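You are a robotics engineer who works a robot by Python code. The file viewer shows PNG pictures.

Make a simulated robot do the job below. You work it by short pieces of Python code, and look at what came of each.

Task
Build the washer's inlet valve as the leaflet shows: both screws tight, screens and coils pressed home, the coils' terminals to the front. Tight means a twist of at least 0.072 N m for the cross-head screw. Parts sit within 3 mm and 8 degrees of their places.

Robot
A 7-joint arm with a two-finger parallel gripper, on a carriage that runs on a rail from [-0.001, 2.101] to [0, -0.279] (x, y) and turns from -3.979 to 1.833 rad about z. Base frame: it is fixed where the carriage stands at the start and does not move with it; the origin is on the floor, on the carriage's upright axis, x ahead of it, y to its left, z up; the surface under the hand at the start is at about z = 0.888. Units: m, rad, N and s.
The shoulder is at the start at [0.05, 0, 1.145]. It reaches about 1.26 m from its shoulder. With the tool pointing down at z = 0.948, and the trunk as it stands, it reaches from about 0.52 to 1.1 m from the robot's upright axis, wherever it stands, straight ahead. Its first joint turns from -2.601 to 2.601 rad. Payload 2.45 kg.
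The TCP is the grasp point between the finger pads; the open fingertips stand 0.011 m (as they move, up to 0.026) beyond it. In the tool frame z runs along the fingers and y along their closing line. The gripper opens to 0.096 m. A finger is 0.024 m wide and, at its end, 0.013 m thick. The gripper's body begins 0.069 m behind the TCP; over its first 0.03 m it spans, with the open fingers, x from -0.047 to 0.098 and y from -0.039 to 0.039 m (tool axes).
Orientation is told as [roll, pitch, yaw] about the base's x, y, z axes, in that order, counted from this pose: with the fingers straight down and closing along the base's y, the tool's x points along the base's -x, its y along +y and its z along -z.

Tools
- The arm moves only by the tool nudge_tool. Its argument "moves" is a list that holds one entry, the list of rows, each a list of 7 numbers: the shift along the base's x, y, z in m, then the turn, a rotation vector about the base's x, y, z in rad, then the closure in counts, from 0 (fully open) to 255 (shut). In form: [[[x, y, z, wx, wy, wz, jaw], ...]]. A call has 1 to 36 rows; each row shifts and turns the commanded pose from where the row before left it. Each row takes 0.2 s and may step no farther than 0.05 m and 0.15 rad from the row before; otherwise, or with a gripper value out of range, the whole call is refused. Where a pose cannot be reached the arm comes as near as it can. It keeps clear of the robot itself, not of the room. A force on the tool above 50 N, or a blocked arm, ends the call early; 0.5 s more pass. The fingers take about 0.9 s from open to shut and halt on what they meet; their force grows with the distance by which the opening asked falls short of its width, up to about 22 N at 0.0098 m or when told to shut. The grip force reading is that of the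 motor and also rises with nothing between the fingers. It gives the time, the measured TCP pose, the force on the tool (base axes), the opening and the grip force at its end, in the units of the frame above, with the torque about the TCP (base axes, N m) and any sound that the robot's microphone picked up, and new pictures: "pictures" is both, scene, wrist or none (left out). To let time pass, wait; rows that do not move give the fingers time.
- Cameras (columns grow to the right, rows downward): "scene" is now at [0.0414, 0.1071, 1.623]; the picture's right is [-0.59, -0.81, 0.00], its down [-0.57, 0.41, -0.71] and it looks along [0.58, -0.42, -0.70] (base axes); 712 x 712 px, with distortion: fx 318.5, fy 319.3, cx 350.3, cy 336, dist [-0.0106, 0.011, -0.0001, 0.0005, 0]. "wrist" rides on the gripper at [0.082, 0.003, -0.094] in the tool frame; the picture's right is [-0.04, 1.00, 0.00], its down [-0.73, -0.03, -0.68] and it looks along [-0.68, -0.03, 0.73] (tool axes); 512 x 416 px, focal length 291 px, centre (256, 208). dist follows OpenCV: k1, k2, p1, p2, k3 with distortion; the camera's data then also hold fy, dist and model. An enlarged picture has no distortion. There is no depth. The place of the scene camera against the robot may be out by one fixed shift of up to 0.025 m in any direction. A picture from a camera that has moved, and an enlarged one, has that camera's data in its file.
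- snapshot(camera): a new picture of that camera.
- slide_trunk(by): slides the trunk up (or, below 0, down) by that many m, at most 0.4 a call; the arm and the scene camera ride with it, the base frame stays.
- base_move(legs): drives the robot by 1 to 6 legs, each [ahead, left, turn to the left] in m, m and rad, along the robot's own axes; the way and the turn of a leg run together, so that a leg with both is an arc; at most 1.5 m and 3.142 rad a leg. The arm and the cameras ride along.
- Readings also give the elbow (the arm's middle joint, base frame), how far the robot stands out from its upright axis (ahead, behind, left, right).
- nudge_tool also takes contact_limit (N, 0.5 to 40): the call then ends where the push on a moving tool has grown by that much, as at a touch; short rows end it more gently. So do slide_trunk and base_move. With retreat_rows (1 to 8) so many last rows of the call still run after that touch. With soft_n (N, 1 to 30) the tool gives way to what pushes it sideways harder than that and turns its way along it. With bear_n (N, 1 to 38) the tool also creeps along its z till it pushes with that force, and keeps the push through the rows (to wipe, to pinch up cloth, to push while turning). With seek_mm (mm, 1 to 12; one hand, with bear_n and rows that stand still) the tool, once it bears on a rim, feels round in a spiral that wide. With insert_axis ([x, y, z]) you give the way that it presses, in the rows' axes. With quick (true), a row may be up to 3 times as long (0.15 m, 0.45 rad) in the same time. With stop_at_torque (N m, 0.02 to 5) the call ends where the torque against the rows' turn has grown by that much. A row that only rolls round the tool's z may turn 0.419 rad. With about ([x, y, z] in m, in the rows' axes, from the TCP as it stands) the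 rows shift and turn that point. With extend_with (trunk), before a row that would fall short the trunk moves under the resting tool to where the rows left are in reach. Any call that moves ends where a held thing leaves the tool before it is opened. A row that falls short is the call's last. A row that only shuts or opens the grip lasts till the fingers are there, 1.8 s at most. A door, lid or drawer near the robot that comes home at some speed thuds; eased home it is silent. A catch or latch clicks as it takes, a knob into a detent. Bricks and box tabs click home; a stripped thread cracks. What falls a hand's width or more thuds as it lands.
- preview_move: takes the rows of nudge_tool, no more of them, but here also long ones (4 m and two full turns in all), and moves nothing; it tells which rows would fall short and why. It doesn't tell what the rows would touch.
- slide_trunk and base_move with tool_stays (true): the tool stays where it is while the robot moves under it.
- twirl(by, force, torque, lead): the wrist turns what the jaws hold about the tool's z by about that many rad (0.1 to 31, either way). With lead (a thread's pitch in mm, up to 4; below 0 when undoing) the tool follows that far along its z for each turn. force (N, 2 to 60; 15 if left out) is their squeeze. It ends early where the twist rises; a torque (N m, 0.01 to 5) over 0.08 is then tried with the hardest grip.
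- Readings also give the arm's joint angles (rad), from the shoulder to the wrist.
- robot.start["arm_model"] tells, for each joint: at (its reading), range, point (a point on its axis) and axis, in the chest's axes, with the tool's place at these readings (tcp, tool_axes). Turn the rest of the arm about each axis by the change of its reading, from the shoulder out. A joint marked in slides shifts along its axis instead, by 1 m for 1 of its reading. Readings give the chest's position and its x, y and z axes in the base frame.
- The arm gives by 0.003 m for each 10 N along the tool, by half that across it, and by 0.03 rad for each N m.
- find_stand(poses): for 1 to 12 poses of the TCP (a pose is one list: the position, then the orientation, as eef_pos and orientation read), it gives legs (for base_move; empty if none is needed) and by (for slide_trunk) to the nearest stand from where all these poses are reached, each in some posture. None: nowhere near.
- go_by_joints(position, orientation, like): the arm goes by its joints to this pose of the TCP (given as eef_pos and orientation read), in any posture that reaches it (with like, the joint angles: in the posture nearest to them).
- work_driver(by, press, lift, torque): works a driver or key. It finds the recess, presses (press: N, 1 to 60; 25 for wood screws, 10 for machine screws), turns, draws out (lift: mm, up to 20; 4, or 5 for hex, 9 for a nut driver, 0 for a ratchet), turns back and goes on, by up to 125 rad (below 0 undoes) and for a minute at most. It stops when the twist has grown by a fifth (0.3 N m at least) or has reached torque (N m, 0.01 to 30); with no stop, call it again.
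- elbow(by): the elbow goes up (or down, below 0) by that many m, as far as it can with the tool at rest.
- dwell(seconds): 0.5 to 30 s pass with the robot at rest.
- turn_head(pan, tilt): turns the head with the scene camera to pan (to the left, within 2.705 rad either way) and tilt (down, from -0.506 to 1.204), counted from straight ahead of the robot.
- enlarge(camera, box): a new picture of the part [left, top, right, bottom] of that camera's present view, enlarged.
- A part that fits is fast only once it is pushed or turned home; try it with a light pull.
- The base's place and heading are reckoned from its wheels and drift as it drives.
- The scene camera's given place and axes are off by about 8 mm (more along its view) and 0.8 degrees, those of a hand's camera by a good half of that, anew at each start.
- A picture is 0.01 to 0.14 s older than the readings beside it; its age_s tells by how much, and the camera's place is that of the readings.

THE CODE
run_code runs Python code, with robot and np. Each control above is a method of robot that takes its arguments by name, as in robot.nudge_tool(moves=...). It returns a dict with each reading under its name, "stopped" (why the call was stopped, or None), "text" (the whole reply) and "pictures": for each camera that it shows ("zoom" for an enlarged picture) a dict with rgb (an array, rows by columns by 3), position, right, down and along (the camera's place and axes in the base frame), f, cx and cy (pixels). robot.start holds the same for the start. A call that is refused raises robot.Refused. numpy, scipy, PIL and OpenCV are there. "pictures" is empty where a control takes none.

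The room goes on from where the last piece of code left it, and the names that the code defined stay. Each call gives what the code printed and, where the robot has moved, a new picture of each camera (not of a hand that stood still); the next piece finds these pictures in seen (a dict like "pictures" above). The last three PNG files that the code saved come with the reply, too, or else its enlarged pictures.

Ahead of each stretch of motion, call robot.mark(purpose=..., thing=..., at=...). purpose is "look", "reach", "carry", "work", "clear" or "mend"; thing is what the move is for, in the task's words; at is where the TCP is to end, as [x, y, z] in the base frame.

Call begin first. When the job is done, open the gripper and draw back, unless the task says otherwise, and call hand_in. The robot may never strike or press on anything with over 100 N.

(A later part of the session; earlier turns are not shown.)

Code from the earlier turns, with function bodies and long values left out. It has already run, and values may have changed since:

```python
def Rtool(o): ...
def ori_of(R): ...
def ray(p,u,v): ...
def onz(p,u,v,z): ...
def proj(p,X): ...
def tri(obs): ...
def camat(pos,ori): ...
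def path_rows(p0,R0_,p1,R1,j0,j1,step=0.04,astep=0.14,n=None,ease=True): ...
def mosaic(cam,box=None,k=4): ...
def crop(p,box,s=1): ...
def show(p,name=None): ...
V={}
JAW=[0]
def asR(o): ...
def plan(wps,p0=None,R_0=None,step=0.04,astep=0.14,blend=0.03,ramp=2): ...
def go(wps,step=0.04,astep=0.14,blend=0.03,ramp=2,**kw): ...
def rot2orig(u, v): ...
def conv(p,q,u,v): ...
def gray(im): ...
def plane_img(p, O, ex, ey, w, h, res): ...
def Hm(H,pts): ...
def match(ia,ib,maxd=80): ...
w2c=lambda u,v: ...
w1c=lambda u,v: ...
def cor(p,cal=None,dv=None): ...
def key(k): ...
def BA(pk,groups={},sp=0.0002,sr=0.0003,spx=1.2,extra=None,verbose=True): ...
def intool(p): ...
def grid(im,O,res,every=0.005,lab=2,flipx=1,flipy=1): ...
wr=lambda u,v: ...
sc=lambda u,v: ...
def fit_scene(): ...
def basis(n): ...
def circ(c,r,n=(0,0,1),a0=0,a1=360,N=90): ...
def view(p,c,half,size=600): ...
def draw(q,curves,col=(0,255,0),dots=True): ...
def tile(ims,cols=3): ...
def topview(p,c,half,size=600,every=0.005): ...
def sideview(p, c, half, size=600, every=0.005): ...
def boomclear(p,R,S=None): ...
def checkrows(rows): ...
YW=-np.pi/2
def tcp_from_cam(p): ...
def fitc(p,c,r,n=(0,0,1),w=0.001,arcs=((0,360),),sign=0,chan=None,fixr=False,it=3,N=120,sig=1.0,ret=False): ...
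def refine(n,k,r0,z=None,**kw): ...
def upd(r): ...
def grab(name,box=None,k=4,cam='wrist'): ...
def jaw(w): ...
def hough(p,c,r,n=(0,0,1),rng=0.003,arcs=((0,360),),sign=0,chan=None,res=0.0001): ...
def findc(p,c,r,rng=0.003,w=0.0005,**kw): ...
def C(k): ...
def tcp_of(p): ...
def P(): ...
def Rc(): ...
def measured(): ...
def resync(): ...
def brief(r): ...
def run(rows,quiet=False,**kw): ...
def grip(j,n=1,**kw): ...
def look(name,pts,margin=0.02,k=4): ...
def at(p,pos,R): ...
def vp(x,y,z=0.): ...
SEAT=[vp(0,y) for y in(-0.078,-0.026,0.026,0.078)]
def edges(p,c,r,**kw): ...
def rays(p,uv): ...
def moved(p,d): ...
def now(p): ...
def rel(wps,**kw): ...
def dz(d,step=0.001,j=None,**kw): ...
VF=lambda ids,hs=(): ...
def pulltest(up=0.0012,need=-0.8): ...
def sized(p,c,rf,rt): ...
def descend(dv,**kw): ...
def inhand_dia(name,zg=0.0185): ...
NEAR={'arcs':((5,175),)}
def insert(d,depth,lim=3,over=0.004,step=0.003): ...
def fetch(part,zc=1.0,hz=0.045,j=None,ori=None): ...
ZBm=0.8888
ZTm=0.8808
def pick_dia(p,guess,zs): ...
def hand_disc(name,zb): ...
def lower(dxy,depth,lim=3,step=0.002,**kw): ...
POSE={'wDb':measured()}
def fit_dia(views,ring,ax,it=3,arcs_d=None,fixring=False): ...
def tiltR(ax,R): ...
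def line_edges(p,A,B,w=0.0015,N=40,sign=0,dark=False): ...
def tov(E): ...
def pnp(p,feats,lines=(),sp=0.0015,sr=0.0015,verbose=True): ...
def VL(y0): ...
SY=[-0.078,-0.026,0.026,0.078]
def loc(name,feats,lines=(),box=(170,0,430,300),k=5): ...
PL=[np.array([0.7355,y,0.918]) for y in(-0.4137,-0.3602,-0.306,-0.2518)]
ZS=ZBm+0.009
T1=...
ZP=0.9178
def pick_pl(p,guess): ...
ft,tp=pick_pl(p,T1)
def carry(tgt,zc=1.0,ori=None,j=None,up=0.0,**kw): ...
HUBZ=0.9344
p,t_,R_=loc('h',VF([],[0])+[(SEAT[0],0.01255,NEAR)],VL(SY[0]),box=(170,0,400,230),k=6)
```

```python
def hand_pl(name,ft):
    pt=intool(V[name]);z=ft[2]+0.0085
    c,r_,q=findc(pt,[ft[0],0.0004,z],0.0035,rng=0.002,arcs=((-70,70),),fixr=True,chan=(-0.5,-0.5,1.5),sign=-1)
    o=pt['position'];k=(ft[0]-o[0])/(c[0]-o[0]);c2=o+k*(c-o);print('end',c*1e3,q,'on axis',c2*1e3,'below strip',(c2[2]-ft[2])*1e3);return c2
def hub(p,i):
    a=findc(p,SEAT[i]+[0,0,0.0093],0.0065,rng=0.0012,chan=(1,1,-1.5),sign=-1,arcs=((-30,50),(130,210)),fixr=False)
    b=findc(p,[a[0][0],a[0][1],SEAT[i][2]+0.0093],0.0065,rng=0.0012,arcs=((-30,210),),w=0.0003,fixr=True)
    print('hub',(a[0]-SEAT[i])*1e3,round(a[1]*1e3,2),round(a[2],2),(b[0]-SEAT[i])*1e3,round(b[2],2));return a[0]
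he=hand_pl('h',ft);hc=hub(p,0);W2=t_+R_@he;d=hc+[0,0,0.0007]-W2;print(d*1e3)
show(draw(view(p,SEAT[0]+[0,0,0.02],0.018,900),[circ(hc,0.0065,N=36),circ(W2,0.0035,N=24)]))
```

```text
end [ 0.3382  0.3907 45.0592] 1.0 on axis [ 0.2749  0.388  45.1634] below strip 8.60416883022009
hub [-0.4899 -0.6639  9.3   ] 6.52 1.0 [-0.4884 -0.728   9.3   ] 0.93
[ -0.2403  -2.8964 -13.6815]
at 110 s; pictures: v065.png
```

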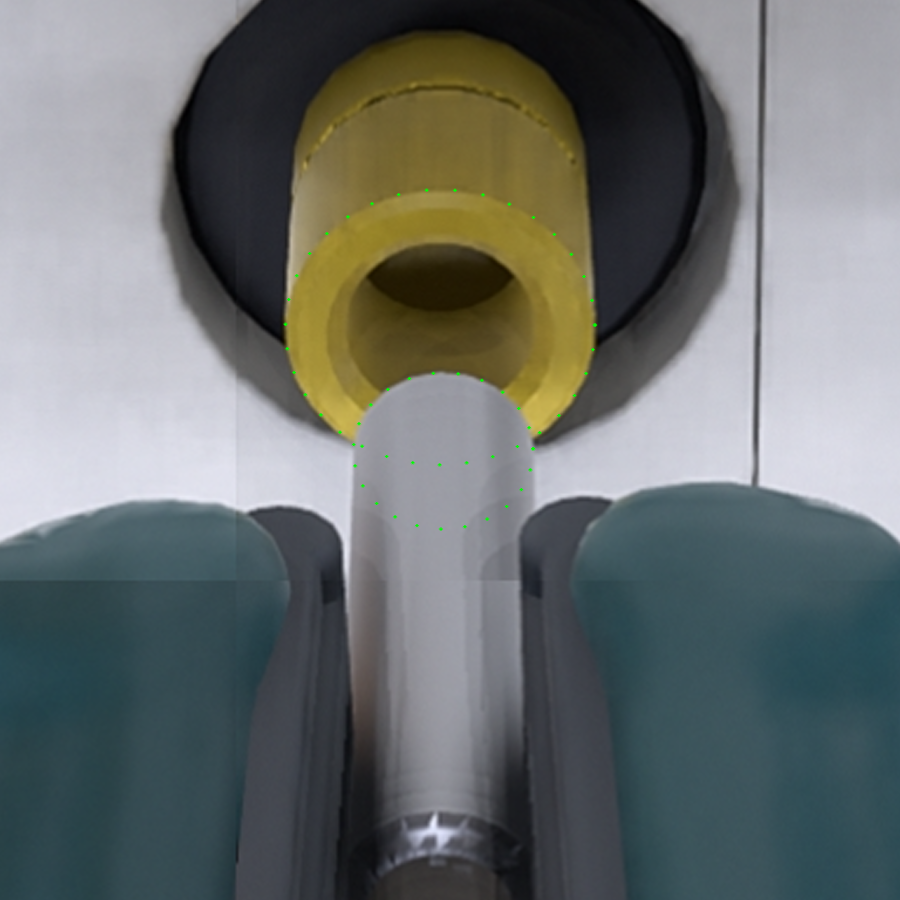

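```python
r=rel([([d[0],d[1],d[2]*0.5],),([d[0],d[1],d[2]+0.0035],)],step=0.005,blend=0.002,ramp=0)
p,t2,R_=loc('h2',VF([],[0])+[(SEAT[0],0.01255,{'arcs':((30,150),)})],VL(SY[0]),box=(170,0,400,230));d=hc+[0,0,0.0007]-(t2+R_@he);print('left',d*1e3)
assert np.linalg.norm(d[:2])<0.001
r=lower(d[:2]*0.8,0.021,step=0.003)
p,t2,R_=loc('h2',VF([],[0]),VL(SY[0]),box=(170,0,400,230));d=hc+[0,0,0.0007]-(t2+R_@he);print('left',d*1e3,t2)
show(view(p,SEAT[0]+[0,0,0.015],0.025,700))
```

```text
t 110.9 cmd [ 0.7202 -0.7481  0.9842] meas-cmd mm [ 0.   0.4 -0.8] mrad [-0.7  0.8 -0.6] F [0.1, 0.6, -0.5] T [-0.02, -0.01, 0.03] open 0.007 grip 22.2 stopped None
  pnp [-0.09 -0.76 -1.04 -0.16 -0.87  2.    0.04 -0.07] sd [0.28 0.23 0.17 1.46 1.73 0.96] cost 8.3 2 3
left [-0.808  -0.1542 -2.8632]
t 112.7 cmd [ 0.7197 -0.7476  0.9704] meas-cmd mm [0. 0. 0.] mrad [0. 0. 0.] F [-0.6, -0.5, -0.5] T [-0.01, 0.0, -0.01] open 0.007 grip 21.7 stopped stopped in row 7: the force on the tool changed by as much as was asked; the commanded pose now lies on the row's line, as far along as the tool got
   stopped in row 7: the force on the tool changed by as much as was asked; the commanded pose now lies on the row's line, as far along as the tool got
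  pnp [-0.48 -0.61 -0.94 -0.39 -0.29  2.61  0.04] sd [0.22 0.23 0.17 1.52 1.51 1.27] cost 6.5 1 3
left [ 0.1026 -0.4181 10.0233] [ 0.7195 -0.7482  0.9695]
at 113 s; pictures: scene, wrist, v066.png
```

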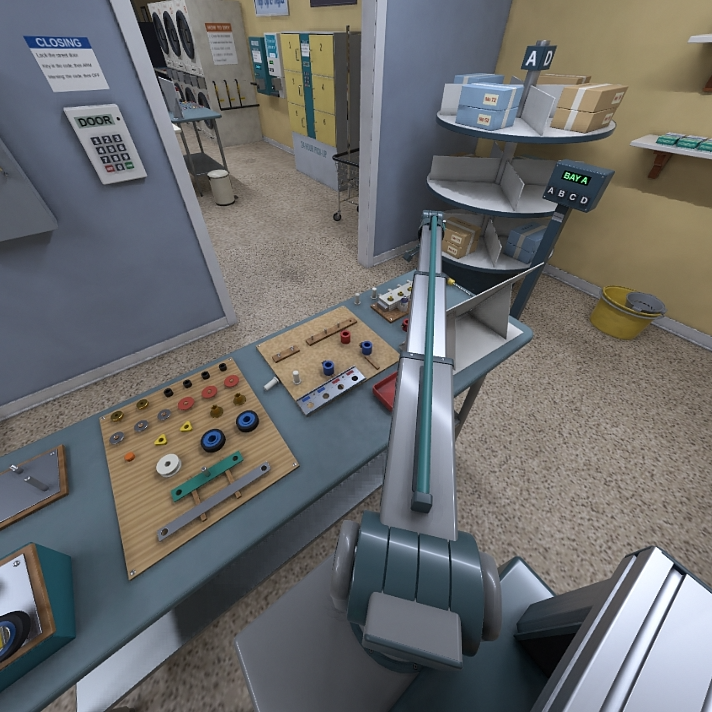

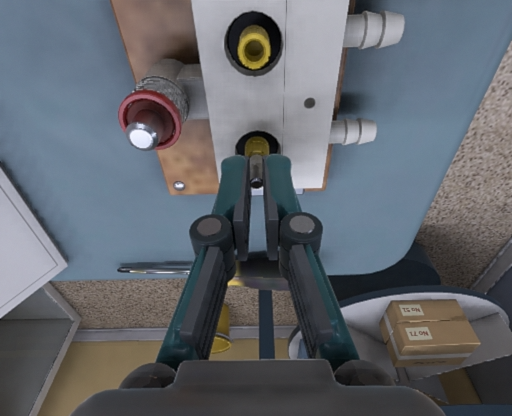

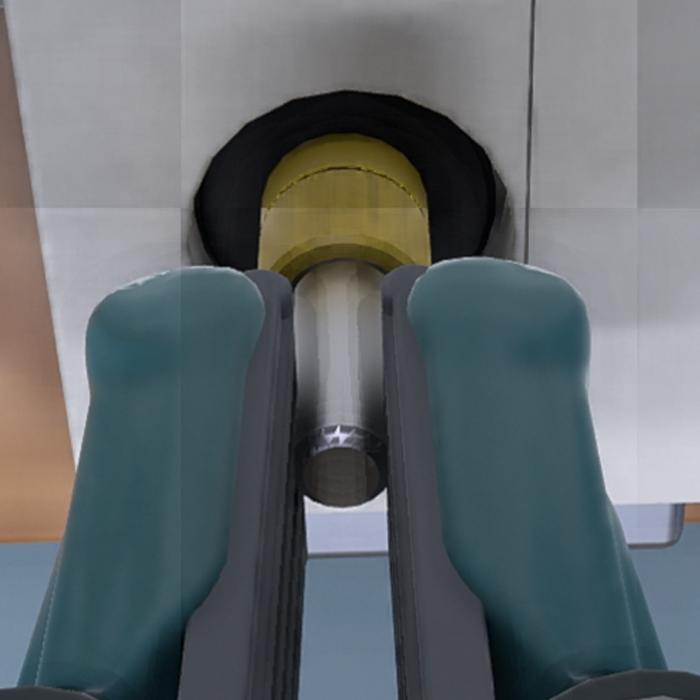

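```python
def VFi(i):
    f=[(SEAT[i],0.01255,{'arcs':((25,155),)})]
    if i<3: f+=[(SEAT[i+1],0.01255,{'arcs':((-30,210),)})]
    if i in(0,2): f+=VF([],[i//2])
    return f
def do_plunger(i):
    robot.mark(purpose='clear',thing='plunger',at=[*SEAT[i-1][:2],1.0])
    grip(jaw(0.017))
    robot.mark(purpose='reach',thing='plunger',at=[*PL[i][:2],0.934])
    fetch(PL[i]+[0,-0.001,0],1.01,0.04)
    p=now(look('f',[PL[i]-[0,0,0.01]],0.02,6))
    ft,tp=pick_pl(p,PL[i]+[0,-0.001,0])
    robot.mark(purpose='carry',thing='plunger',at=[*SEAT[i][:2],0.9695])
    carry([SEAT[i][0],SEAT[i][1]+0.0025,HUBZ+0.06],zc=1.015,up=0.012)
    p,t_,R_=loc('h',VFi(i),VL(SY[i]),box=(170,0,400,230),k=6)
    he=hand_pl('h',ft);hc=hub(p,i);W2=t_+R_@he;d=hc+[0,0,0.0007]-W2;print(d*1e3)
    assert abs(he[2]-ft[2]-0.0086)<0.0012 and np.linalg.norm((hc-SEAT[i])[:2])<0.0015
    rel([([d[0],d[1],d[2]*0.5],),([d[0],d[1],d[2]+0.0035],)],step=0.005,blend=0.002,ramp=0)
    p,t2,R_=loc('h2',VFi(i),VL(SY[i]),box=(170,0,400,230));d=hc+[0,0,0.0007]-(t2+R_@he);print('left',d*1e3)
    assert np.linalg.norm(d[:2])<0.0012
    lower(d[:2]*0.8,0.021,step=0.003)
    p,t2,R_=loc('h2',VFi(i),VL(SY[i]),box=(170,0,400,230));d=hc+[0,0,0.0007]-(t2+R_@he);print('left',d*1e3,t2)
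    show(view(p,SEAT[i]+[0,0,0.015],0.025,600));return d[2]>0.009
ok=do_plunger(1);print(ok)
```

```text
t 113.5 cmd [ 0.7197 -0.7476  0.9704] meas-cmd mm [ 0.1 -0.   0. ] mrad [0. 0. 0.] F [1.0, -0.1, -0.6] T [-0.02, 0.01, -0.01] open 0.0167 grip 0.1 stopped None
   mean force: [-0.28, -0.05, 0.4]
t 116.8 cmd [ 0.7355 -0.3612  0.958 ] meas-cmd mm [-0.1 -0.1 -0.4] mrad [-0.2 -0.3  0.8] F [0.1, -0.3, 0.4] T [0.0, 0.0, -0.03] open 0.0167 grip 0.0 stopped None
(array([ 0.7358, -0.3603,  0.9178]), np.float64(0.0020389108624840322), 0.975) (array([ 0.7358, -0.3603,  0.8978]), np.float64(0.00391684554569721), 1.0)
t 117.8 cmd [ 0.7356 -0.3602  0.9342] meas-cmd mm [-0.4 -0.4  0.6] mrad [0.1 1.  0.7] F [-0.2, 0.1, -0.5] T [-0.01, 0.0, 0.01] open 0.0167 grip 0.0 stopped None
foot at grasp [ 0.3583  1.0586 37.0394] (np.float64(0.003934054949397281), 1.0)
top at grasp [ 0.4016  1.0915 17.0394] (np.float64(0.0019939308046360666), 0.9583333333333334)
t 118.6 cmd [ 0.7356 -0.3602  0.9342] meas-cmd mm [-0.4 -0.7  0.4] mrad [0.1 1.  0.7] F [-0.1, -0.2, 0.3] T [0.0, 0.01, -0.01] open 0.0069 grip 21.2 stopped None
   mean force: [-0.02, -0.23, 0.22]
t 122.2 cmd [ 0.7206 -0.6932  0.9944] meas-cmd mm [-0.5 -0.3  0.1] mrad [-0.1  0.5  0.1] F [0.3, -0.1, 0.6] T [0.01, 0.01, -0.03] open 0.0069 grip 21.9 stopped None
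  pnp [-0.54 -0.01 -1.11 -0.7  -0.47  2.34  0.01 -0.01] sd [0.26 0.26 0.19 1.6  1.52 0.72] cost 11.6 2 3
end [ 0.0555  0.6856 45.5394] 1.0 on axis [ 0.3583  0.6971 45.0408] below strip 8.001453706369219
hub [0.2323 0.1458 9.3   ] 6.53 1.0 [0.2317 0.0735 9.3   ] 0.94
[  0.3395  -2.3287 -13.963 ]
t 123.3 cmd [ 0.721  -0.6955  0.9839] meas-cmd mm [-0.3 -1.2  0.9] mrad [-0.5  0.  -0.1] F [0.2, -0.6, -0.7] T [0.06, -0.01, 0.01] open 0.0069 grip 21.6 stopped None
  pnp [-0.11  0.04 -1.25 -0.46 -0.43  2.38  0.   -0.02] sd [0.24 0.23 0.18 1.5  1.5  0.72] cost 10.8 2 3
left [-0.6862  0.8825 -4.1841]
t 125.1 cmd [ 0.7203 -0.6944  0.9719] meas-cmd mm [0. 0. 0.] mrad [0. 0. 0.] F [-0.2, 0.1, 0.7] T [0.01, 0.02, 0.0] open 0.0069 grip 22.0 stopped stopped in row 6: the force on the tool changed by as much as was asked; the commanded pose now lies on the row's line, as far along as the tool got
   stopped in row 6: the force on the tool changed by as much as was asked; the commanded pose now lies on the row's line, as far along as the tool got
  pnp [ 0.01 -0.67 -1.39 -0.72 -0.58  2.25 -0.   -0.01] sd [0.23 0.22 0.17 1.59 1.55 0.71] cost 10.7 2 3
left [-0.4067 -0.7037  8.9168] [ 0.7206 -0.6951  0.9705]
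False
at 125 s; pictures: scene, wrist, v067.png
```

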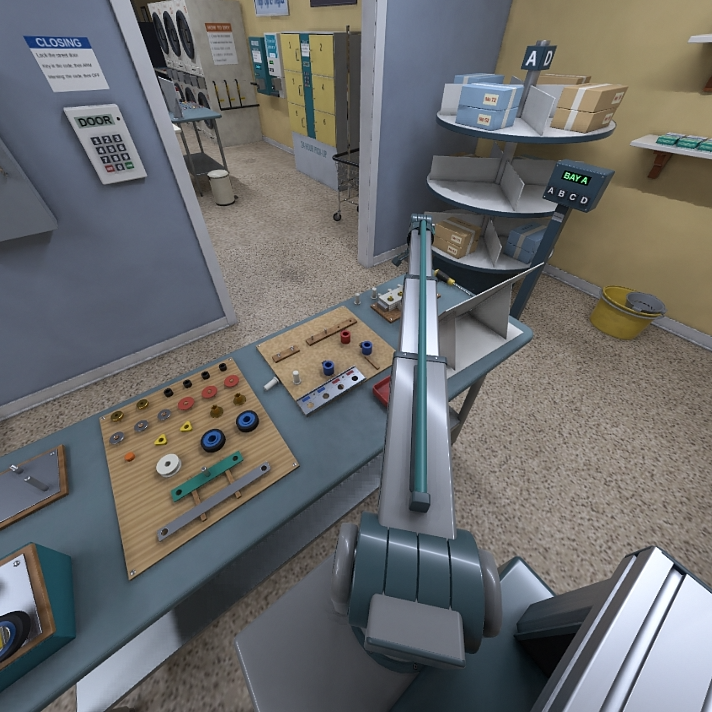

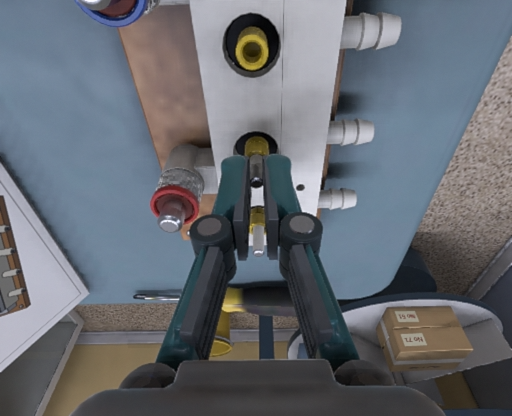

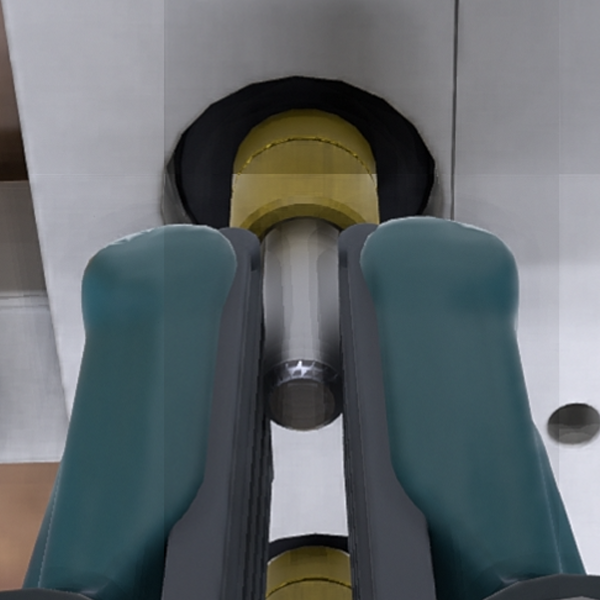

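```python
def do_plunger(i):
    robot.mark(purpose='clear',thing='plunger',at=[*SEAT[i-1][:2],1.0])
    grip(jaw(0.017),quiet=True)
    robot.mark(purpose='reach',thing='plunger',at=[*PL[i][:2],0.934])
    fetch(PL[i],1.01,0.04)
    p=now(look('f',[PL[i]-[0,0,0.01]],0.02,6))
    ft,tp=pick_pl(p,PL[i])
    robot.mark(purpose='carry',thing='plunger',at=[*SEAT[i][:2],0.9695])
    carry([SEAT[i][0],SEAT[i][1]+0.0025,HUBZ+0.06],zc=1.015,up=0.012)
    p,t_,R_=loc('h',VFi(i),VL(SY[i]),box=(170,0,400,230),k=6)
    he=hand_pl('h',ft);hc=hub(p,i);W2=t_+R_@he;d=hc+[0,0,0.0007]-W2;print(d*1e3)
    assert abs(he[2]-ft[2]-0.0086)<0.0014 and np.linalg.norm((hc-SEAT[i])[:2])<0.0015
    rel([([d[0],d[1],d[2]*0.5],),([d[0],d[1],d[2]+0.0035],)],step=0.005,blend=0.002,ramp=0)
    p,t2,R_=loc('h2',VFi(i),VL(SY[i]),box=(170,0,400,230));d=hc+[0,0,0.0007]-(t2+R_@he);print('left',d*1e3)
    assert np.linalg.norm(d[:2])<0.0013
    lower(d[:2]*0.5,0.021,step=0.003)
    p,t2,R_=loc('h2',VFi(i),VL(SY[i]),box=(170,0,400,230));d=hc+[0,0,0.0007]-(t2+R_@he);print('left',d*1e3,t2)
    show(view(p,SEAT[i]+[0,0,0.015],0.025,600));return d[2]>0.008
ok=do_plunger(2);print(ok)
if ok: ok=do_plunger(3);print(ok)
```

```text
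t 128.9 cmd [ 0.7355 -0.306   0.958 ] meas-cmd mm [ 0.4 -2.5 -0.5] mrad [-0.3 -0.6  0.5] F [0.0, -0.6, 0.2] T [0.03, 0.0, 0.03] open 0.0167 grip 0.1 stopped None
(array([ 0.7359, -0.3076,  0.9178]), np.float64(0.002063911182090217), 0.9916666666666667) (array([ 0.7358, -0.3075,  0.8978]), np.float64(0.003942735660450392), 1.0)
t 129.8 cmd [ 0.7351 -0.305   0.9343] meas-cmd mm [-0.3 -0.9 -0.1] mrad [-0.7  0.3  0.3] F [-0.5, 0.5, -1.0] T [0.01, 0.0, 0.02] open 0.0167 grip 0.1 stopped None
foot at grasp [-1.1428  1.2551 36.4108] (np.float64(0.003961912043702457), 1.0)
top at grasp [-1.2378  1.2849 16.4109] (np.float64(0.0020232122488733685), 0.9416666666666667)
t 130.6 cmd [ 0.7351 -0.305   0.9343] meas-cmd mm [-0.2 -0.9 -0.2] mrad [-0.8 -1.1  0.3] F [0.9, 0.2, 0.2] T [0.0, 0.0, 0.0] open 0.0074 grip 21.9 stopped None
   mean force: [0.09, -0.01, -0.03]
t 134.1 cmd [ 0.7208 -0.6412  0.9944] meas-cmd mm [-1.2 -1.9 -0.9] mrad [-0.4 -0.1  0.7] F [0.0, 0.0, -0.1] T [0.04, -0.02, 0.0] open 0.0074 grip 21.6 stopped None
  pnp [ 0.21  0.38 -0.6  -0.96 -1.09  1.36 -0.02 -0.04  0.08] sd [0.31 0.28 0.18 1.75 1.81 0.67] cost 15.3 3 3
end [-0.9915  0.7829 44.9108] 0.7446808510638298 on axis [-1.1428  0.7774 45.1558] below strip 8.744911492427683
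hub [0.2327 0.1922 9.3   ] 6.53 1.0 [0.2342 0.1288 9.3   ] 0.95
[  0.1726   0.5025 -13.4044]
t 135.0 cmd [ 0.721  -0.6407  0.9845] meas-cmd mm [ 0.2 -1.4 -0.5] mrad [-0.4 -1.9  0.3] F [0.1, -0.1, -0.9] T [-0.02, -0.01, 0.01] open 0.0074 grip 22.0 stopped None
  pnp [-0.93  0.17 -0.93 -1.19 -0.84  1.27 -0.02 -0.04  0.07] sd [0.26 0.28 0.18 1.89 1.65 0.66] cost 16.1 3 3
left [-0.2655 -0.2638 -3.6387]
t 136.4 cmd [ 0.7206 -0.6417  0.9778] meas-cmd mm [0. 0. 0.] mrad [0. 0. 0.] F [-0.5, 0.5, -0.1] T [0.0, 0.0, -0.01] open 0.0074 grip 22.3 stopped stopped in row 4: the force on the tool changed by as much as was asked; the commanded pose now lies on the row's line, as far along as the tool got
   stopped in row 4: the force on the tool changed by as much as was asked; the commanded pose now lies on the row's line, as far along as the tool got
  pnp [-0.2  -0.17 -0.54 -1.41 -1.14  1.   -0.03 -0.05  0.07] sd [0.28 0.29 0.18 2.02 1.82 0.66] cost 16.1 3 3
left [-0.4245 -0.2679  2.2168] [ 0.7206 -0.642   0.9773]
False
at 136 s; pictures: scene, wrist, v068.png
```

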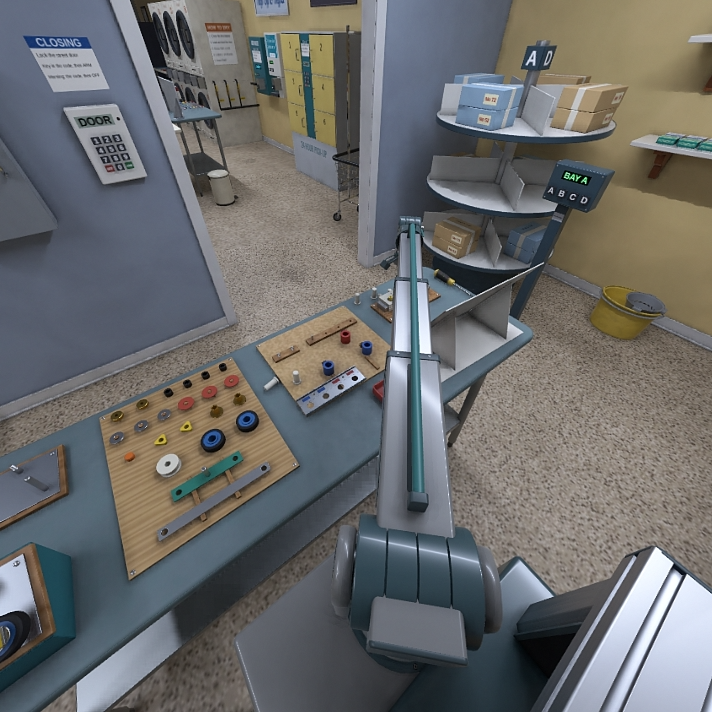

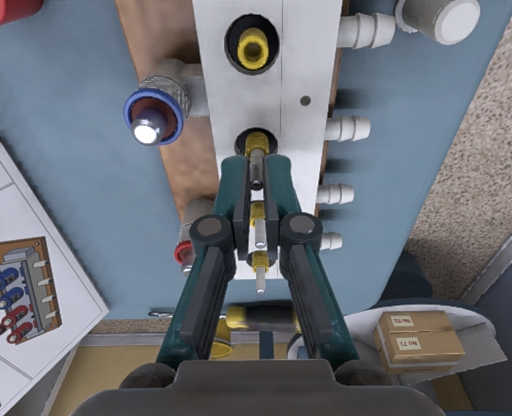

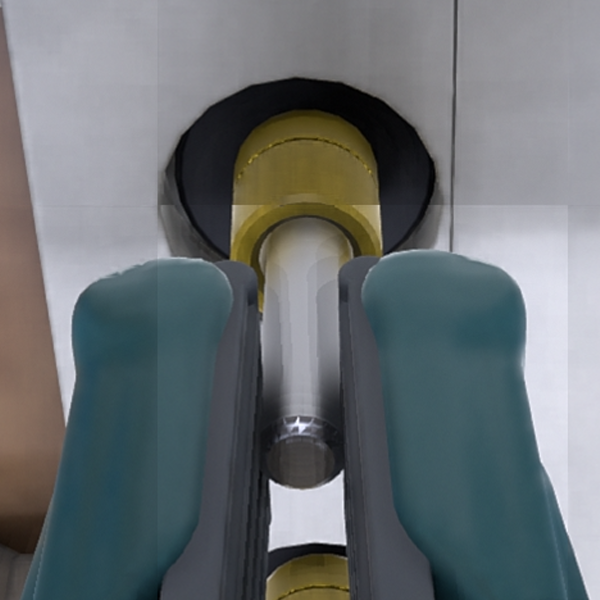

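```python
i=2;hc=SEAT[2]+[0.00023,0.00019,0.0093];he=np.array([-0.00114,0.00078,0.04516])
robot.mark(purpose='carry',thing='plunger',at=[*SEAT[i][:2],0.9695])
lower([-0.0004,-0.0002],0.015,step=0.0025,lim=4)
p,t2,R_=loc('h2',VFi(i),VL(SY[i]),box=(170,0,400,230));d=hc+[0,0,0.0007]-(t2+R_@he);print('left',d*1e3,t2)
show(view(p,SEAT[i]+[0,0,0.015],0.025,600))
if d[2]>0.008: ok=do_plunger(3);print(ok)
```

```text
t 138.1 cmd [ 0.7214 -0.6416  0.9708] meas-cmd mm [0. 0. 0.] mrad [0. 0. 0.] F [0.1, -0.9, 0.8] T [-0.01, -0.03, -0.01] open 0.0074 grip 21.6 stopped stopped in row 6: the force on the tool changed by as much as was asked; the commanded pose now lies on the row's line, as far along as the tool got
   stopped in row 6: the force on the tool changed by as much as was asked; the commanded pose now lies on the row's line, as far along as the tool got
  pnp [-1.17 -0.22 -1.36 -1.24 -1.07  1.14 -0.03 -0.04  0.06] sd [0.26 0.26 0.17 1.89 1.78 0.66] cost 15.2 3 3
left [-0.3682 -0.3256  9.9921] [ 0.7205 -0.642   0.9696]
t 142.1 cmd [ 0.7355 -0.2518  0.958 ] meas-cmd mm [ 0.1 -1.8  0.1] mrad [-0.8 -1.  -0.2] F [-0.2, -0.3, -0.4] T [0.01, -0.04, 0.03] open 0.0167 grip 0.1 stopped None
(array([ 0.7361, -0.254 ,  0.9178]), np.float64(0.0020666849082083805), 0.95) (array([ 0.7361, -0.2539,  0.8978]), np.float64(0.003929935381595599), 1.0)
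t 143.3 cmd [ 0.7357 -0.2521  0.9337] meas-cmd mm [-0.6 -1.4 -0.5] mrad [-0.3 -2.3  0.7] F [0.5, 0.2, -0.1] T [-0.02, -0.02, -0.02] open 0.0167 grip 0.2 stopped None
foot at grasp [ 0.5282  1.1    35.3613] (np.float64(0.00393048187041463), 1.0)
top at grasp [ 0.5119  1.1406 15.3614] (np.float64(0.0020168316189056023), 0.95)
t 144.1 cmd [ 0.7357 -0.2521  0.9337] meas-cmd mm [-0.5 -1.3 -0.6] mrad [-0.3 -2.5  0.7] F [1.1, -0.4, 0.3] T [0.02, 0.0, 0.05] open 0.0073 grip 21.3 stopped None
   mean force: [0.22, 0.11, -0.13]
t 147.6 cmd [ 0.7209 -0.5892  0.9944] meas-cmd mm [-0.2 -1.5 -0.9] mrad [ 0.3 -0.   0.4] F [-0.1, 0.2, -0.9] T [0.02, -0.02, -0.01] open 0.0073 grip 21.5 stopped None
  pnp [-0.34  0.01 -1.17 -0.15 -0.62  1.5  -0.01] sd [0.3  0.24 0.22 1.47 1.57 1.47] cost 4.6 1 4
end [ 0.7108  0.7358 43.8613] 1.0 on axis [ 0.5282  0.7289 44.1605] below strip 8.799242544135852
hub [ 0.5166 -0.3705  9.3   ] 6.53 0.98 [ 0.5183 -0.4322  9.3   ] 0.95
[  0.1112  -1.878  -13.7927]
t 148.5 cmd [ 0.721  -0.5911  0.9841] meas-cmd mm [-1.6 -0.8 -0.7] mrad [ 0.2 -1.7  0.5] F [0.5, 0.3, -0.3] T [-0.02, 0.03, 0.01] open 0.0073 grip 21.7 stopped None
  pnp [-0.28 -0.73 -1.05 -0.19 -0.58  1.57 -0.02] sd [0.28 0.23 0.21 1.48 1.55 1.49] cost 5.0 1 4
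left [ 1.2524  0.0329 -3.7782]
t 150.3 cmd [ 0.7205 -0.592   0.9711] meas-cmd mm [0. 0. 0.] mrad [0. 0. 0.] F [-0.6, -1.0, 0.9] T [0.01, 0.01, 0.01] open 0.0073 grip 22.2 stopped stopped in row 7: the force on the tool changed by as much as was asked; the commanded pose now lies on the row's line, as far along as the tool got
   stopped in row 7: the force on the tool changed by as much as was asked; the commanded pose now lies on the row's line, as far along as the tool got
  pnp [-0.2  -0.28 -1.77 -0.04 -0.46  2.06 -0.03] sd [0.25 0.21 0.2  1.47 1.48 1.51] cost 5.2 1 4
left [ 0.0494 -0.3135  9.1894] [ 0.7205 -0.5923  0.9694]
True
at 150 s; pictures: scene, wrist, v069.png, v070.png
```

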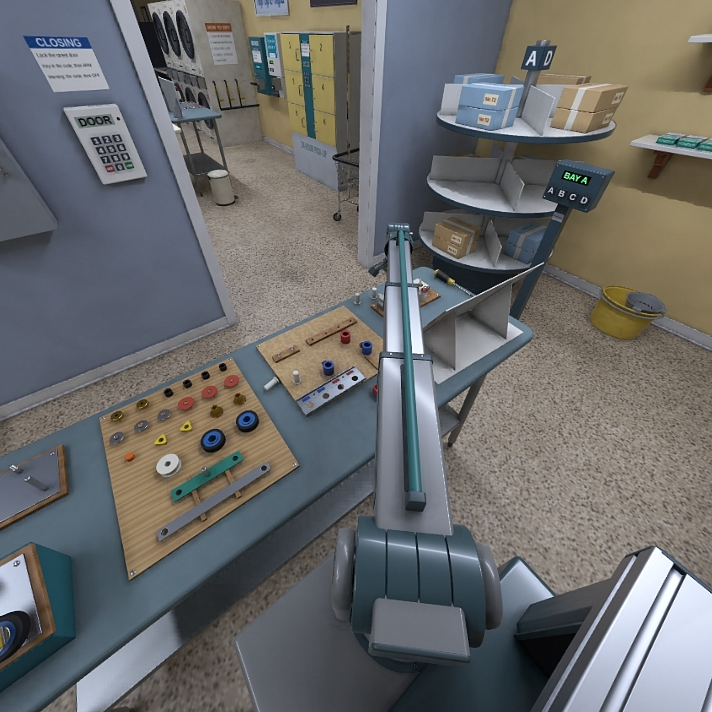

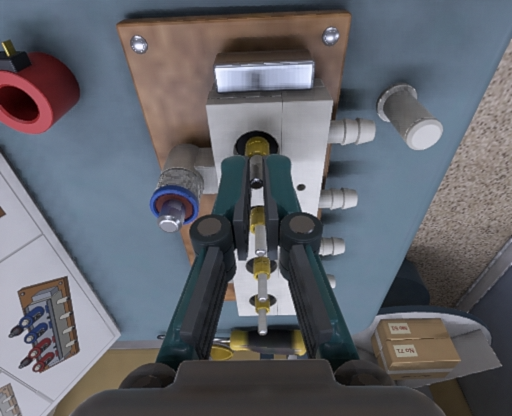

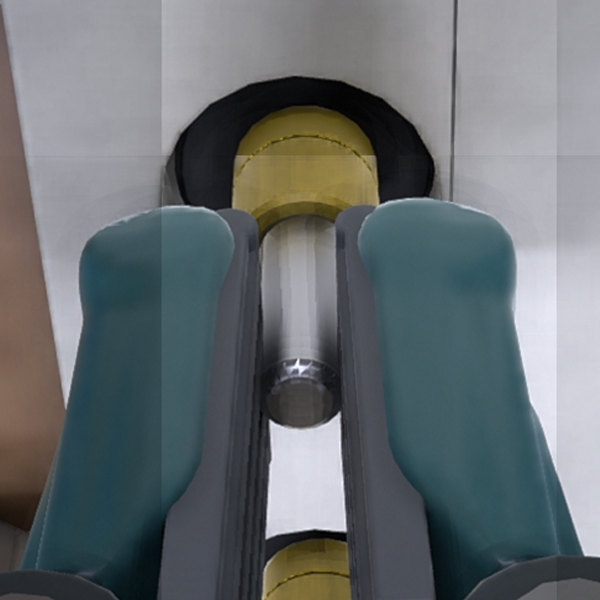

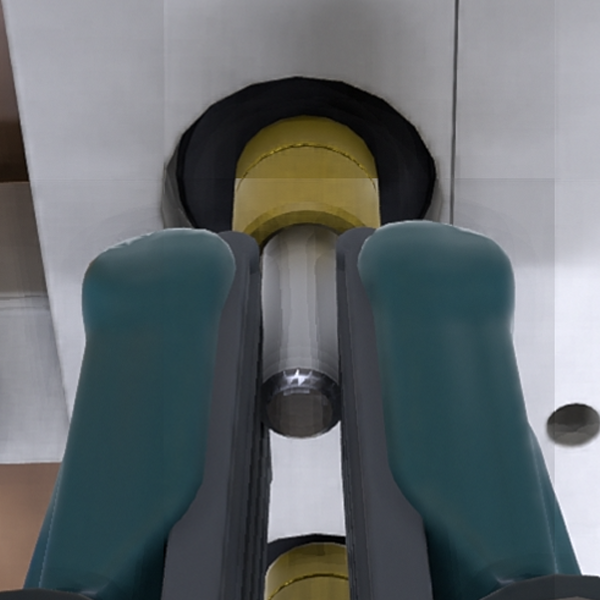

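```python
p,t2,R_=loc('wTA',VFi(3),VL(SY[3]),box=(170,0,480,200),k=6)
A0=np.array([0.811,-0.5866,0.8800])
b=findc(p,A0,0.012,rng=0.003,arcs=((60,210),),sign=-1);print('flange foot',b)
for zt in(0.922,0.924): print('top',findc(p,[b[0][0],b[0][1],zt],0.007,rng=0.002,sign=-1))
c0=np.array([b[0][0],b[0][1],0.88])
show(draw(view(p,c0+[-0.008,0,0.022],0.04,1000),[circ(c0,0.012,N=36),circ(c0+[0,0,0.004],0.012,N=36),circ(c0+[0,0,0.042],0.009,N=36),circ(c0+[0,0,0.044],0.007,N=36)]))
print('barb tip',onz(p,(379-170)*6,133*6,0.908))
pD=at(V['wDb'],*POSE['wDb']);b=findc(pD,[0.616,-0.1215,ZBm],0.012,rng=0.004,arcs=((-30,120),),sign=-1);print(b)
c0=b[0];show(draw(view(pD,c0+[0,0,0.022],0.04,1000),[circ(c0,0.012,N=36),circ(c0+[0,0,0.004],0.012,N=36),circ(c0+[0,0,0.042],0.009,N=36),circ(c0+[0,0,0.044],0.007,N=36)]))
```

```text
pnp [-0.21 -0.27 -1.8  -0.09 -0.54  1.91 -0.02] sd [0.26 0.21 0.2  1.47 1.52 1.53] cost 5.3 1 4
flange foot (array([ 0.8117, -0.5877,  0.88  ]), np.float64(0.012226390538326585), 1.0)
top (array([ 0.8122, -0.5883,  0.922 ]), np.float64(0.007200233844214899), 0.775)
top (array([ 0.8108, -0.587 ,  0.924 ]), np.float64(0.0072403902884137184), 0.8416666666666667)
barb tip [ 0.7925 -0.5923  0.908 ]
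(array([ 0.6136, -0.1241,  0.8888]), np.float64(0.012287938972152471), 1.0)
at 150 s; pictures: v071.png, v072.png
```

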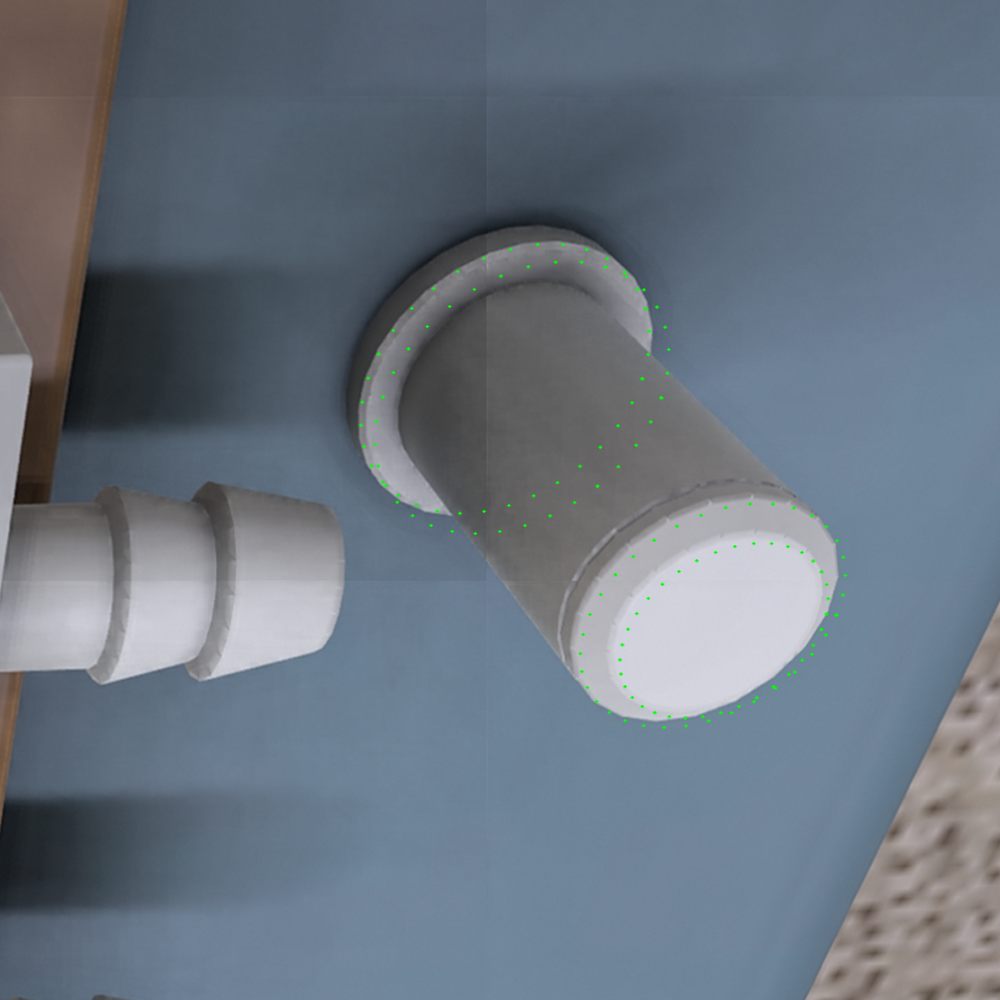

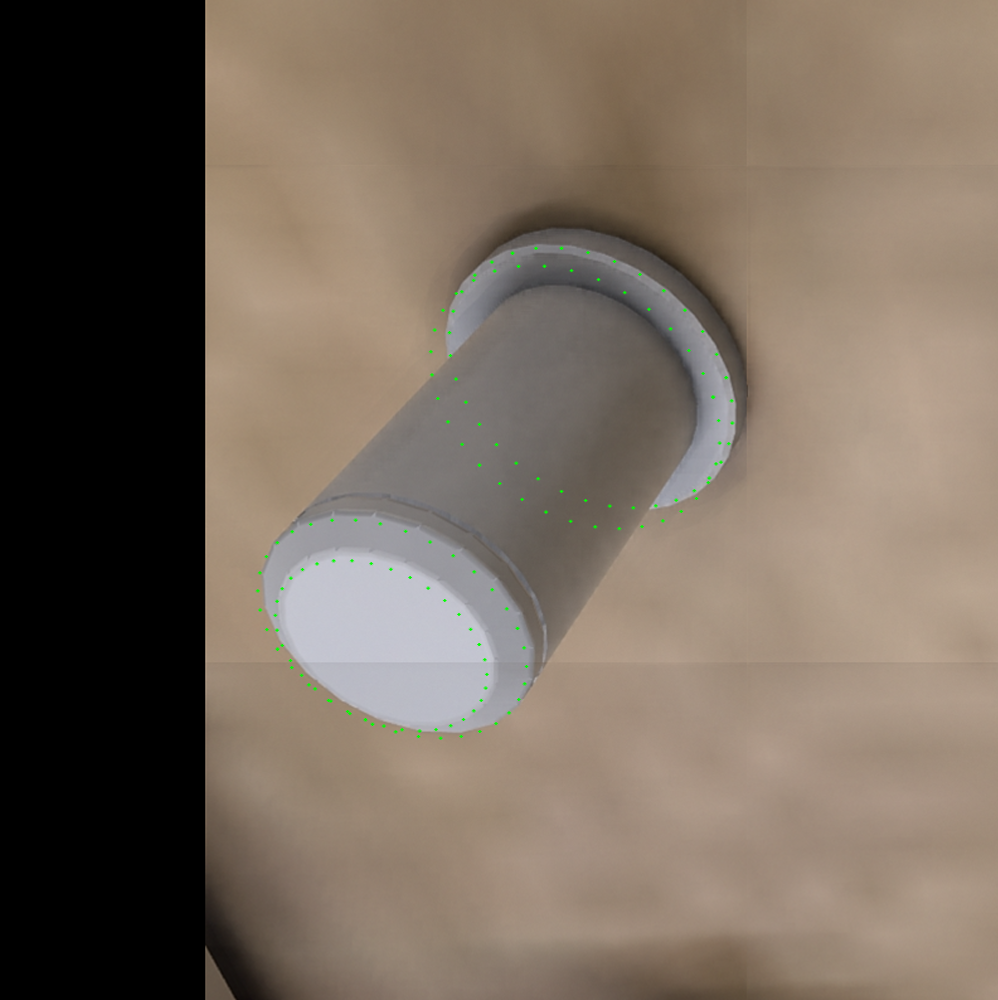

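```python
robot.mark(purpose='clear',thing='plunger',at=[*SEAT[3][:2],1.0])
grip(jaw(0.028),quiet=True)
TA=np.array([0.8103,-0.5867,0.9248])
robot.mark(purpose='reach',thing='guide tube',at=[*TA[:2],0.934])
p0=P();r=go([((p0[0],p0[1],1.003),None,None),((TA[0],TA[1],0.99),0.0,None),((TA[0],TA[1],0.965),0.0,None)],blend=0.02)
def near(p,c,half):
    a=np.degrees(np.arctan2(*(p['position']-c)[[1,0]]));return ((a-half,a+half),)
def find_tube(p,guess,zs,rng=0.004):
    a=findc(p,[guess[0],guess[1],zs+0.044],0.0071,rng=rng,sign=-1)
    c=np.array([a[0][0],a[0][1],zs+0.0036]);b=findc(p,c,0.012,rng=0.0008,w=0.0003,arcs=near(p,c,60),sign=-1,fixr=True)
    return a,b
p=now(look('f',[TA-[0,0,0.044],TA],0.02,6));a,b=find_tube(p,TA,ZTm);print(a,b,measured()[0])
c0=np.array([*a[0][:2],ZTm])
show(draw(view(p,c0+[0,0,0.024],0.03,900),[circ(c0,0.012,N=36),circ(b[0],0.012,N=36),circ(a[0],a[1],N=36)]))
```

```text
t 154.6 cmd [ 0.8103 -0.5867  0.965 ] meas-cmd mm [ 0.1 -0.2 -0.2] mrad [-2.9 -5.4 -1.8] F [0.1, -0.5, 0.8] T [0.03, 0.05, 0.02] open 0.028 grip 0.1 stopped None
(array([ 0.8113, -0.5841,  0.9248]), np.float64(0.0072378673363038895), 1.0) (array([ 0.8104, -0.5841,  0.8844]), 0.012, 0.65) [ 0.8104 -0.5869  0.9648]
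at 155 s; pictures: scene, wrist, v073.png
```

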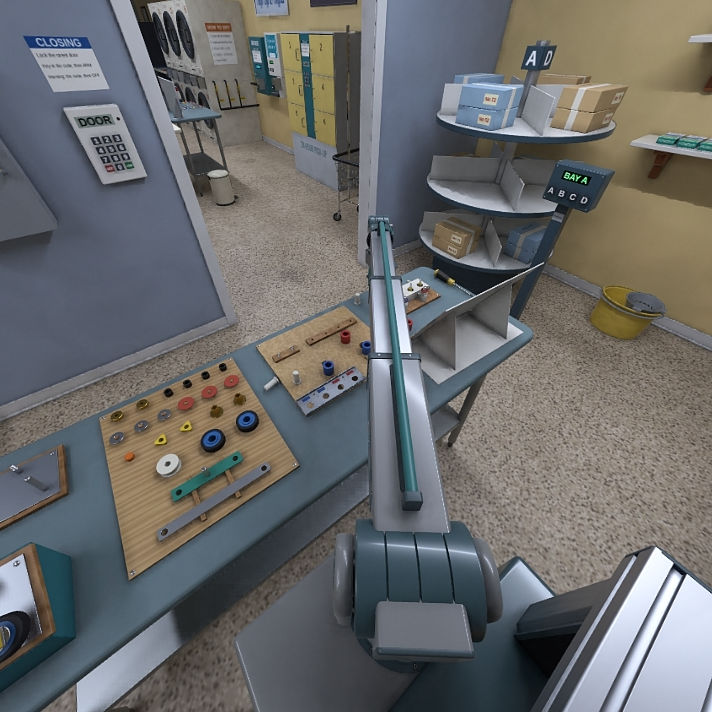

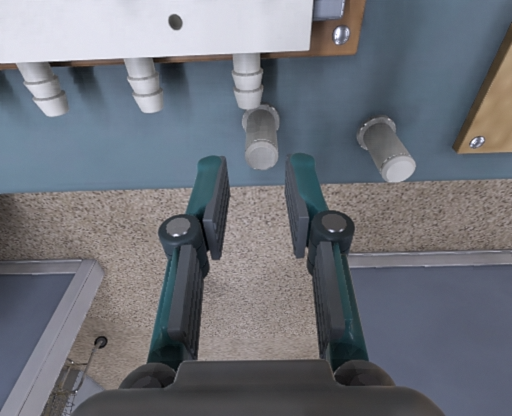

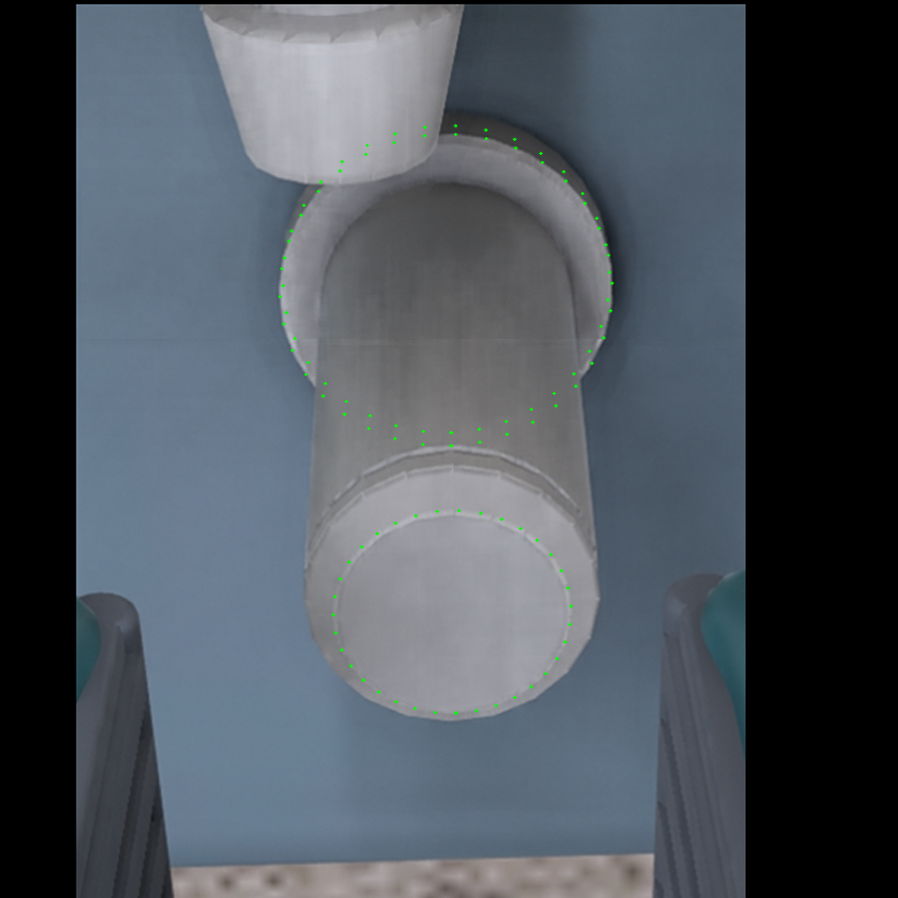

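```python
HT=0.0453
def find_tube(p,guess,zs,rng=0.004):
    a=findc(p,[guess[0],guess[1],zs+HT],0.0073,rng=rng,sign=-1)
    c=np.array([a[0][0],a[0][1],zs+0.0036]);b=findc(p,c,0.012,rng=0.0008,w=0.0003,arcs=near(p,c,70),sign=-1,fixr=True)
    return a,b
def pick_tube(p,guess,zs):
    a,b=find_tube(p,guess,zs);print(a,b);assert a[2]>0.7
    t_,R_=measured();descend(np.r_[a[0][:2],zs+HT+0.009]-t_-R_@[0,0.0005,0])
    q=now(look('g0',[measured()[0]-[0,0,0.009],measured()[0]-[0,0,0.054]],0.016,6));t_,R_=tcp_of(q)
    a,b=find_tube(q,t_,zs,0.003);print('at grasp',R_.T@(a[0]-t_)*1e3,a[1:],R_.T@(b[0]-t_)*1e3,b[2]);assert a[2]>0.6
    grip(255);return (t_[2]+measured()[0][2])/2-zs
def hand_tube(name,zb):
    pt=intool(V[name])
    a=findc(pt,[0,0.0004,zb-HT],0.0073,rng=0.003,sign=-1,fixr=True)
    b=findc(pt,[a[0][0],a[0][1],zb-0.0036],0.012,rng=0.0009,w=0.0003,arcs=((-55,55),),sign=-1,fixr=True)
    print('in hand: top',a[0]*1e3,round(a[2],2),'flange',b[0]*1e3,round(b[2],2));return a[0],b[0]+[0,0,0.0036]
zb=pick_tube(p,TA+[0,0.0025,0],ZTm);print(zb)
robot.mark(purpose='carry',thing='guide tube',at=[*SEAT[0][:2],0.974])
p0=P();tg=np.array([SEAT[0][0],SEAT[0][1]+0.002,0.9535+0.009+zb])
rows=plan([((p0[0],p0[1],1.025),None,None),((p0[0]-0.02,tg[1]+0.02,1.035),None,None),((tg[0],tg[1],1.033),None,None),(tg,None,None)],blend=0.03);print(checkrows(rows))
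r=run(rows)
def VL0(y0):
    ya,yb=max(-0.103,y0-0.08),min(0.103,y0+0.08);L=[(vp(-0.0238,ya),vp(-0.0238,y0+0.008),{'w':0.002})]
    if y0<-0.05: L.append((vp(-0.022,-0.105),vp(0.03,-0.105),{'w':0.002}))
    L+=[(vp(0.0135,ya),vp(0.0135,yb),{'dark':True,'w':0.002}),(vp(0.038,y0+0.03),vp(0.038,yb),{'w':0.002})]
    return L
def VF0(i):
    p=now(V['h']);return [(SEAT[j],0.01255,{'arcs':near(p,SEAT[j],75)}) for j in range(4) if abs(j-i)<=1]
grab('h',[100,20,440,230],5);p=pnp(now(V['h']),VF0(0),VL0(SY[0]));t_,R_=tcp_of(p);ht,hb=hand_tube('h',zb)
W2=t_+R_@hb;print(t_,(SEAT[0]-W2)*1e3)
show(draw(p,[circ(W2+[0,0,0.0036],0.012,N=36),circ(t_+R_@ht,0.0073,N=24),circ(SEAT[0],0.01255,N=36),circ(SEAT[1],0.01255,N=36)]))
```

```text
(array([ 0.8104, -0.584 ,  0.9261]), np.float64(0.007166779441220059), 1.0) (array([ 0.8104, -0.5841,  0.8844]), 0.012, 0.6808510638297872)
t 155.9 cmd [ 0.8104 -0.5843  0.9353] meas-cmd mm [ 0.3  0.5 -0.5] mrad [-2.8 -4.9 -3. ] F [0.1, -0.4, 0.2] T [-0.04, 0.0, 0.01] open 0.028 grip 0.1 stopped None
at grasp [-0.7801 -0.2462  8.7046] (np.float64(0.007196020606359993), 0.8166666666666667) [-0.2589  0.0168 50.402 ] 0.5531914893617021
t 156.6 cmd [ 0.8104 -0.5843  0.9353] meas-cmd mm [ 0.3  0.5 -0.5] mrad [-2.9 -4.9 -2.9] F [0.7, 0.7, 0.1] T [-0.02, 0.0, -0.02] open 0.017 grip 22.1 stopped None
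   mean force: [0.11, 0.01, -0.06]
0.054002218162811255
(np.float64(0.03348161901677491), np.float64(1.0279439763510114))
t 159.3 cmd [ 0.7205 -0.7457  1.0165] meas-cmd mm [-0.2 -0.3 -0.3] mrad [ 0.8 -0.8 -3.2] F [-0.2, 0.3, -0.6] T [-0.02, 0.01, 0.01] open 0.017 grip 21.8 stopped None
  skipped line [ 0.7339 -0.7727  0.9244]
  skipped line [ 0.7586 -0.7178  0.9244]
  pnp [-0.99 -1.59 -1.11  0.44  0.62  5.81 -0.13 -0.05] sd [0.3  0.34 0.22 1.52 1.66 1.22] cost 13.8 2 2
in hand: top [2.6224 0.4658 8.7022] 0.61 flange [ 1.5432  0.6056 50.4022] 0.68
[ 0.7193 -0.7471  1.0151] [  2.744   -1.2967 -36.6743]
at 159 s; pictures: scene, wrist, v074.png
```

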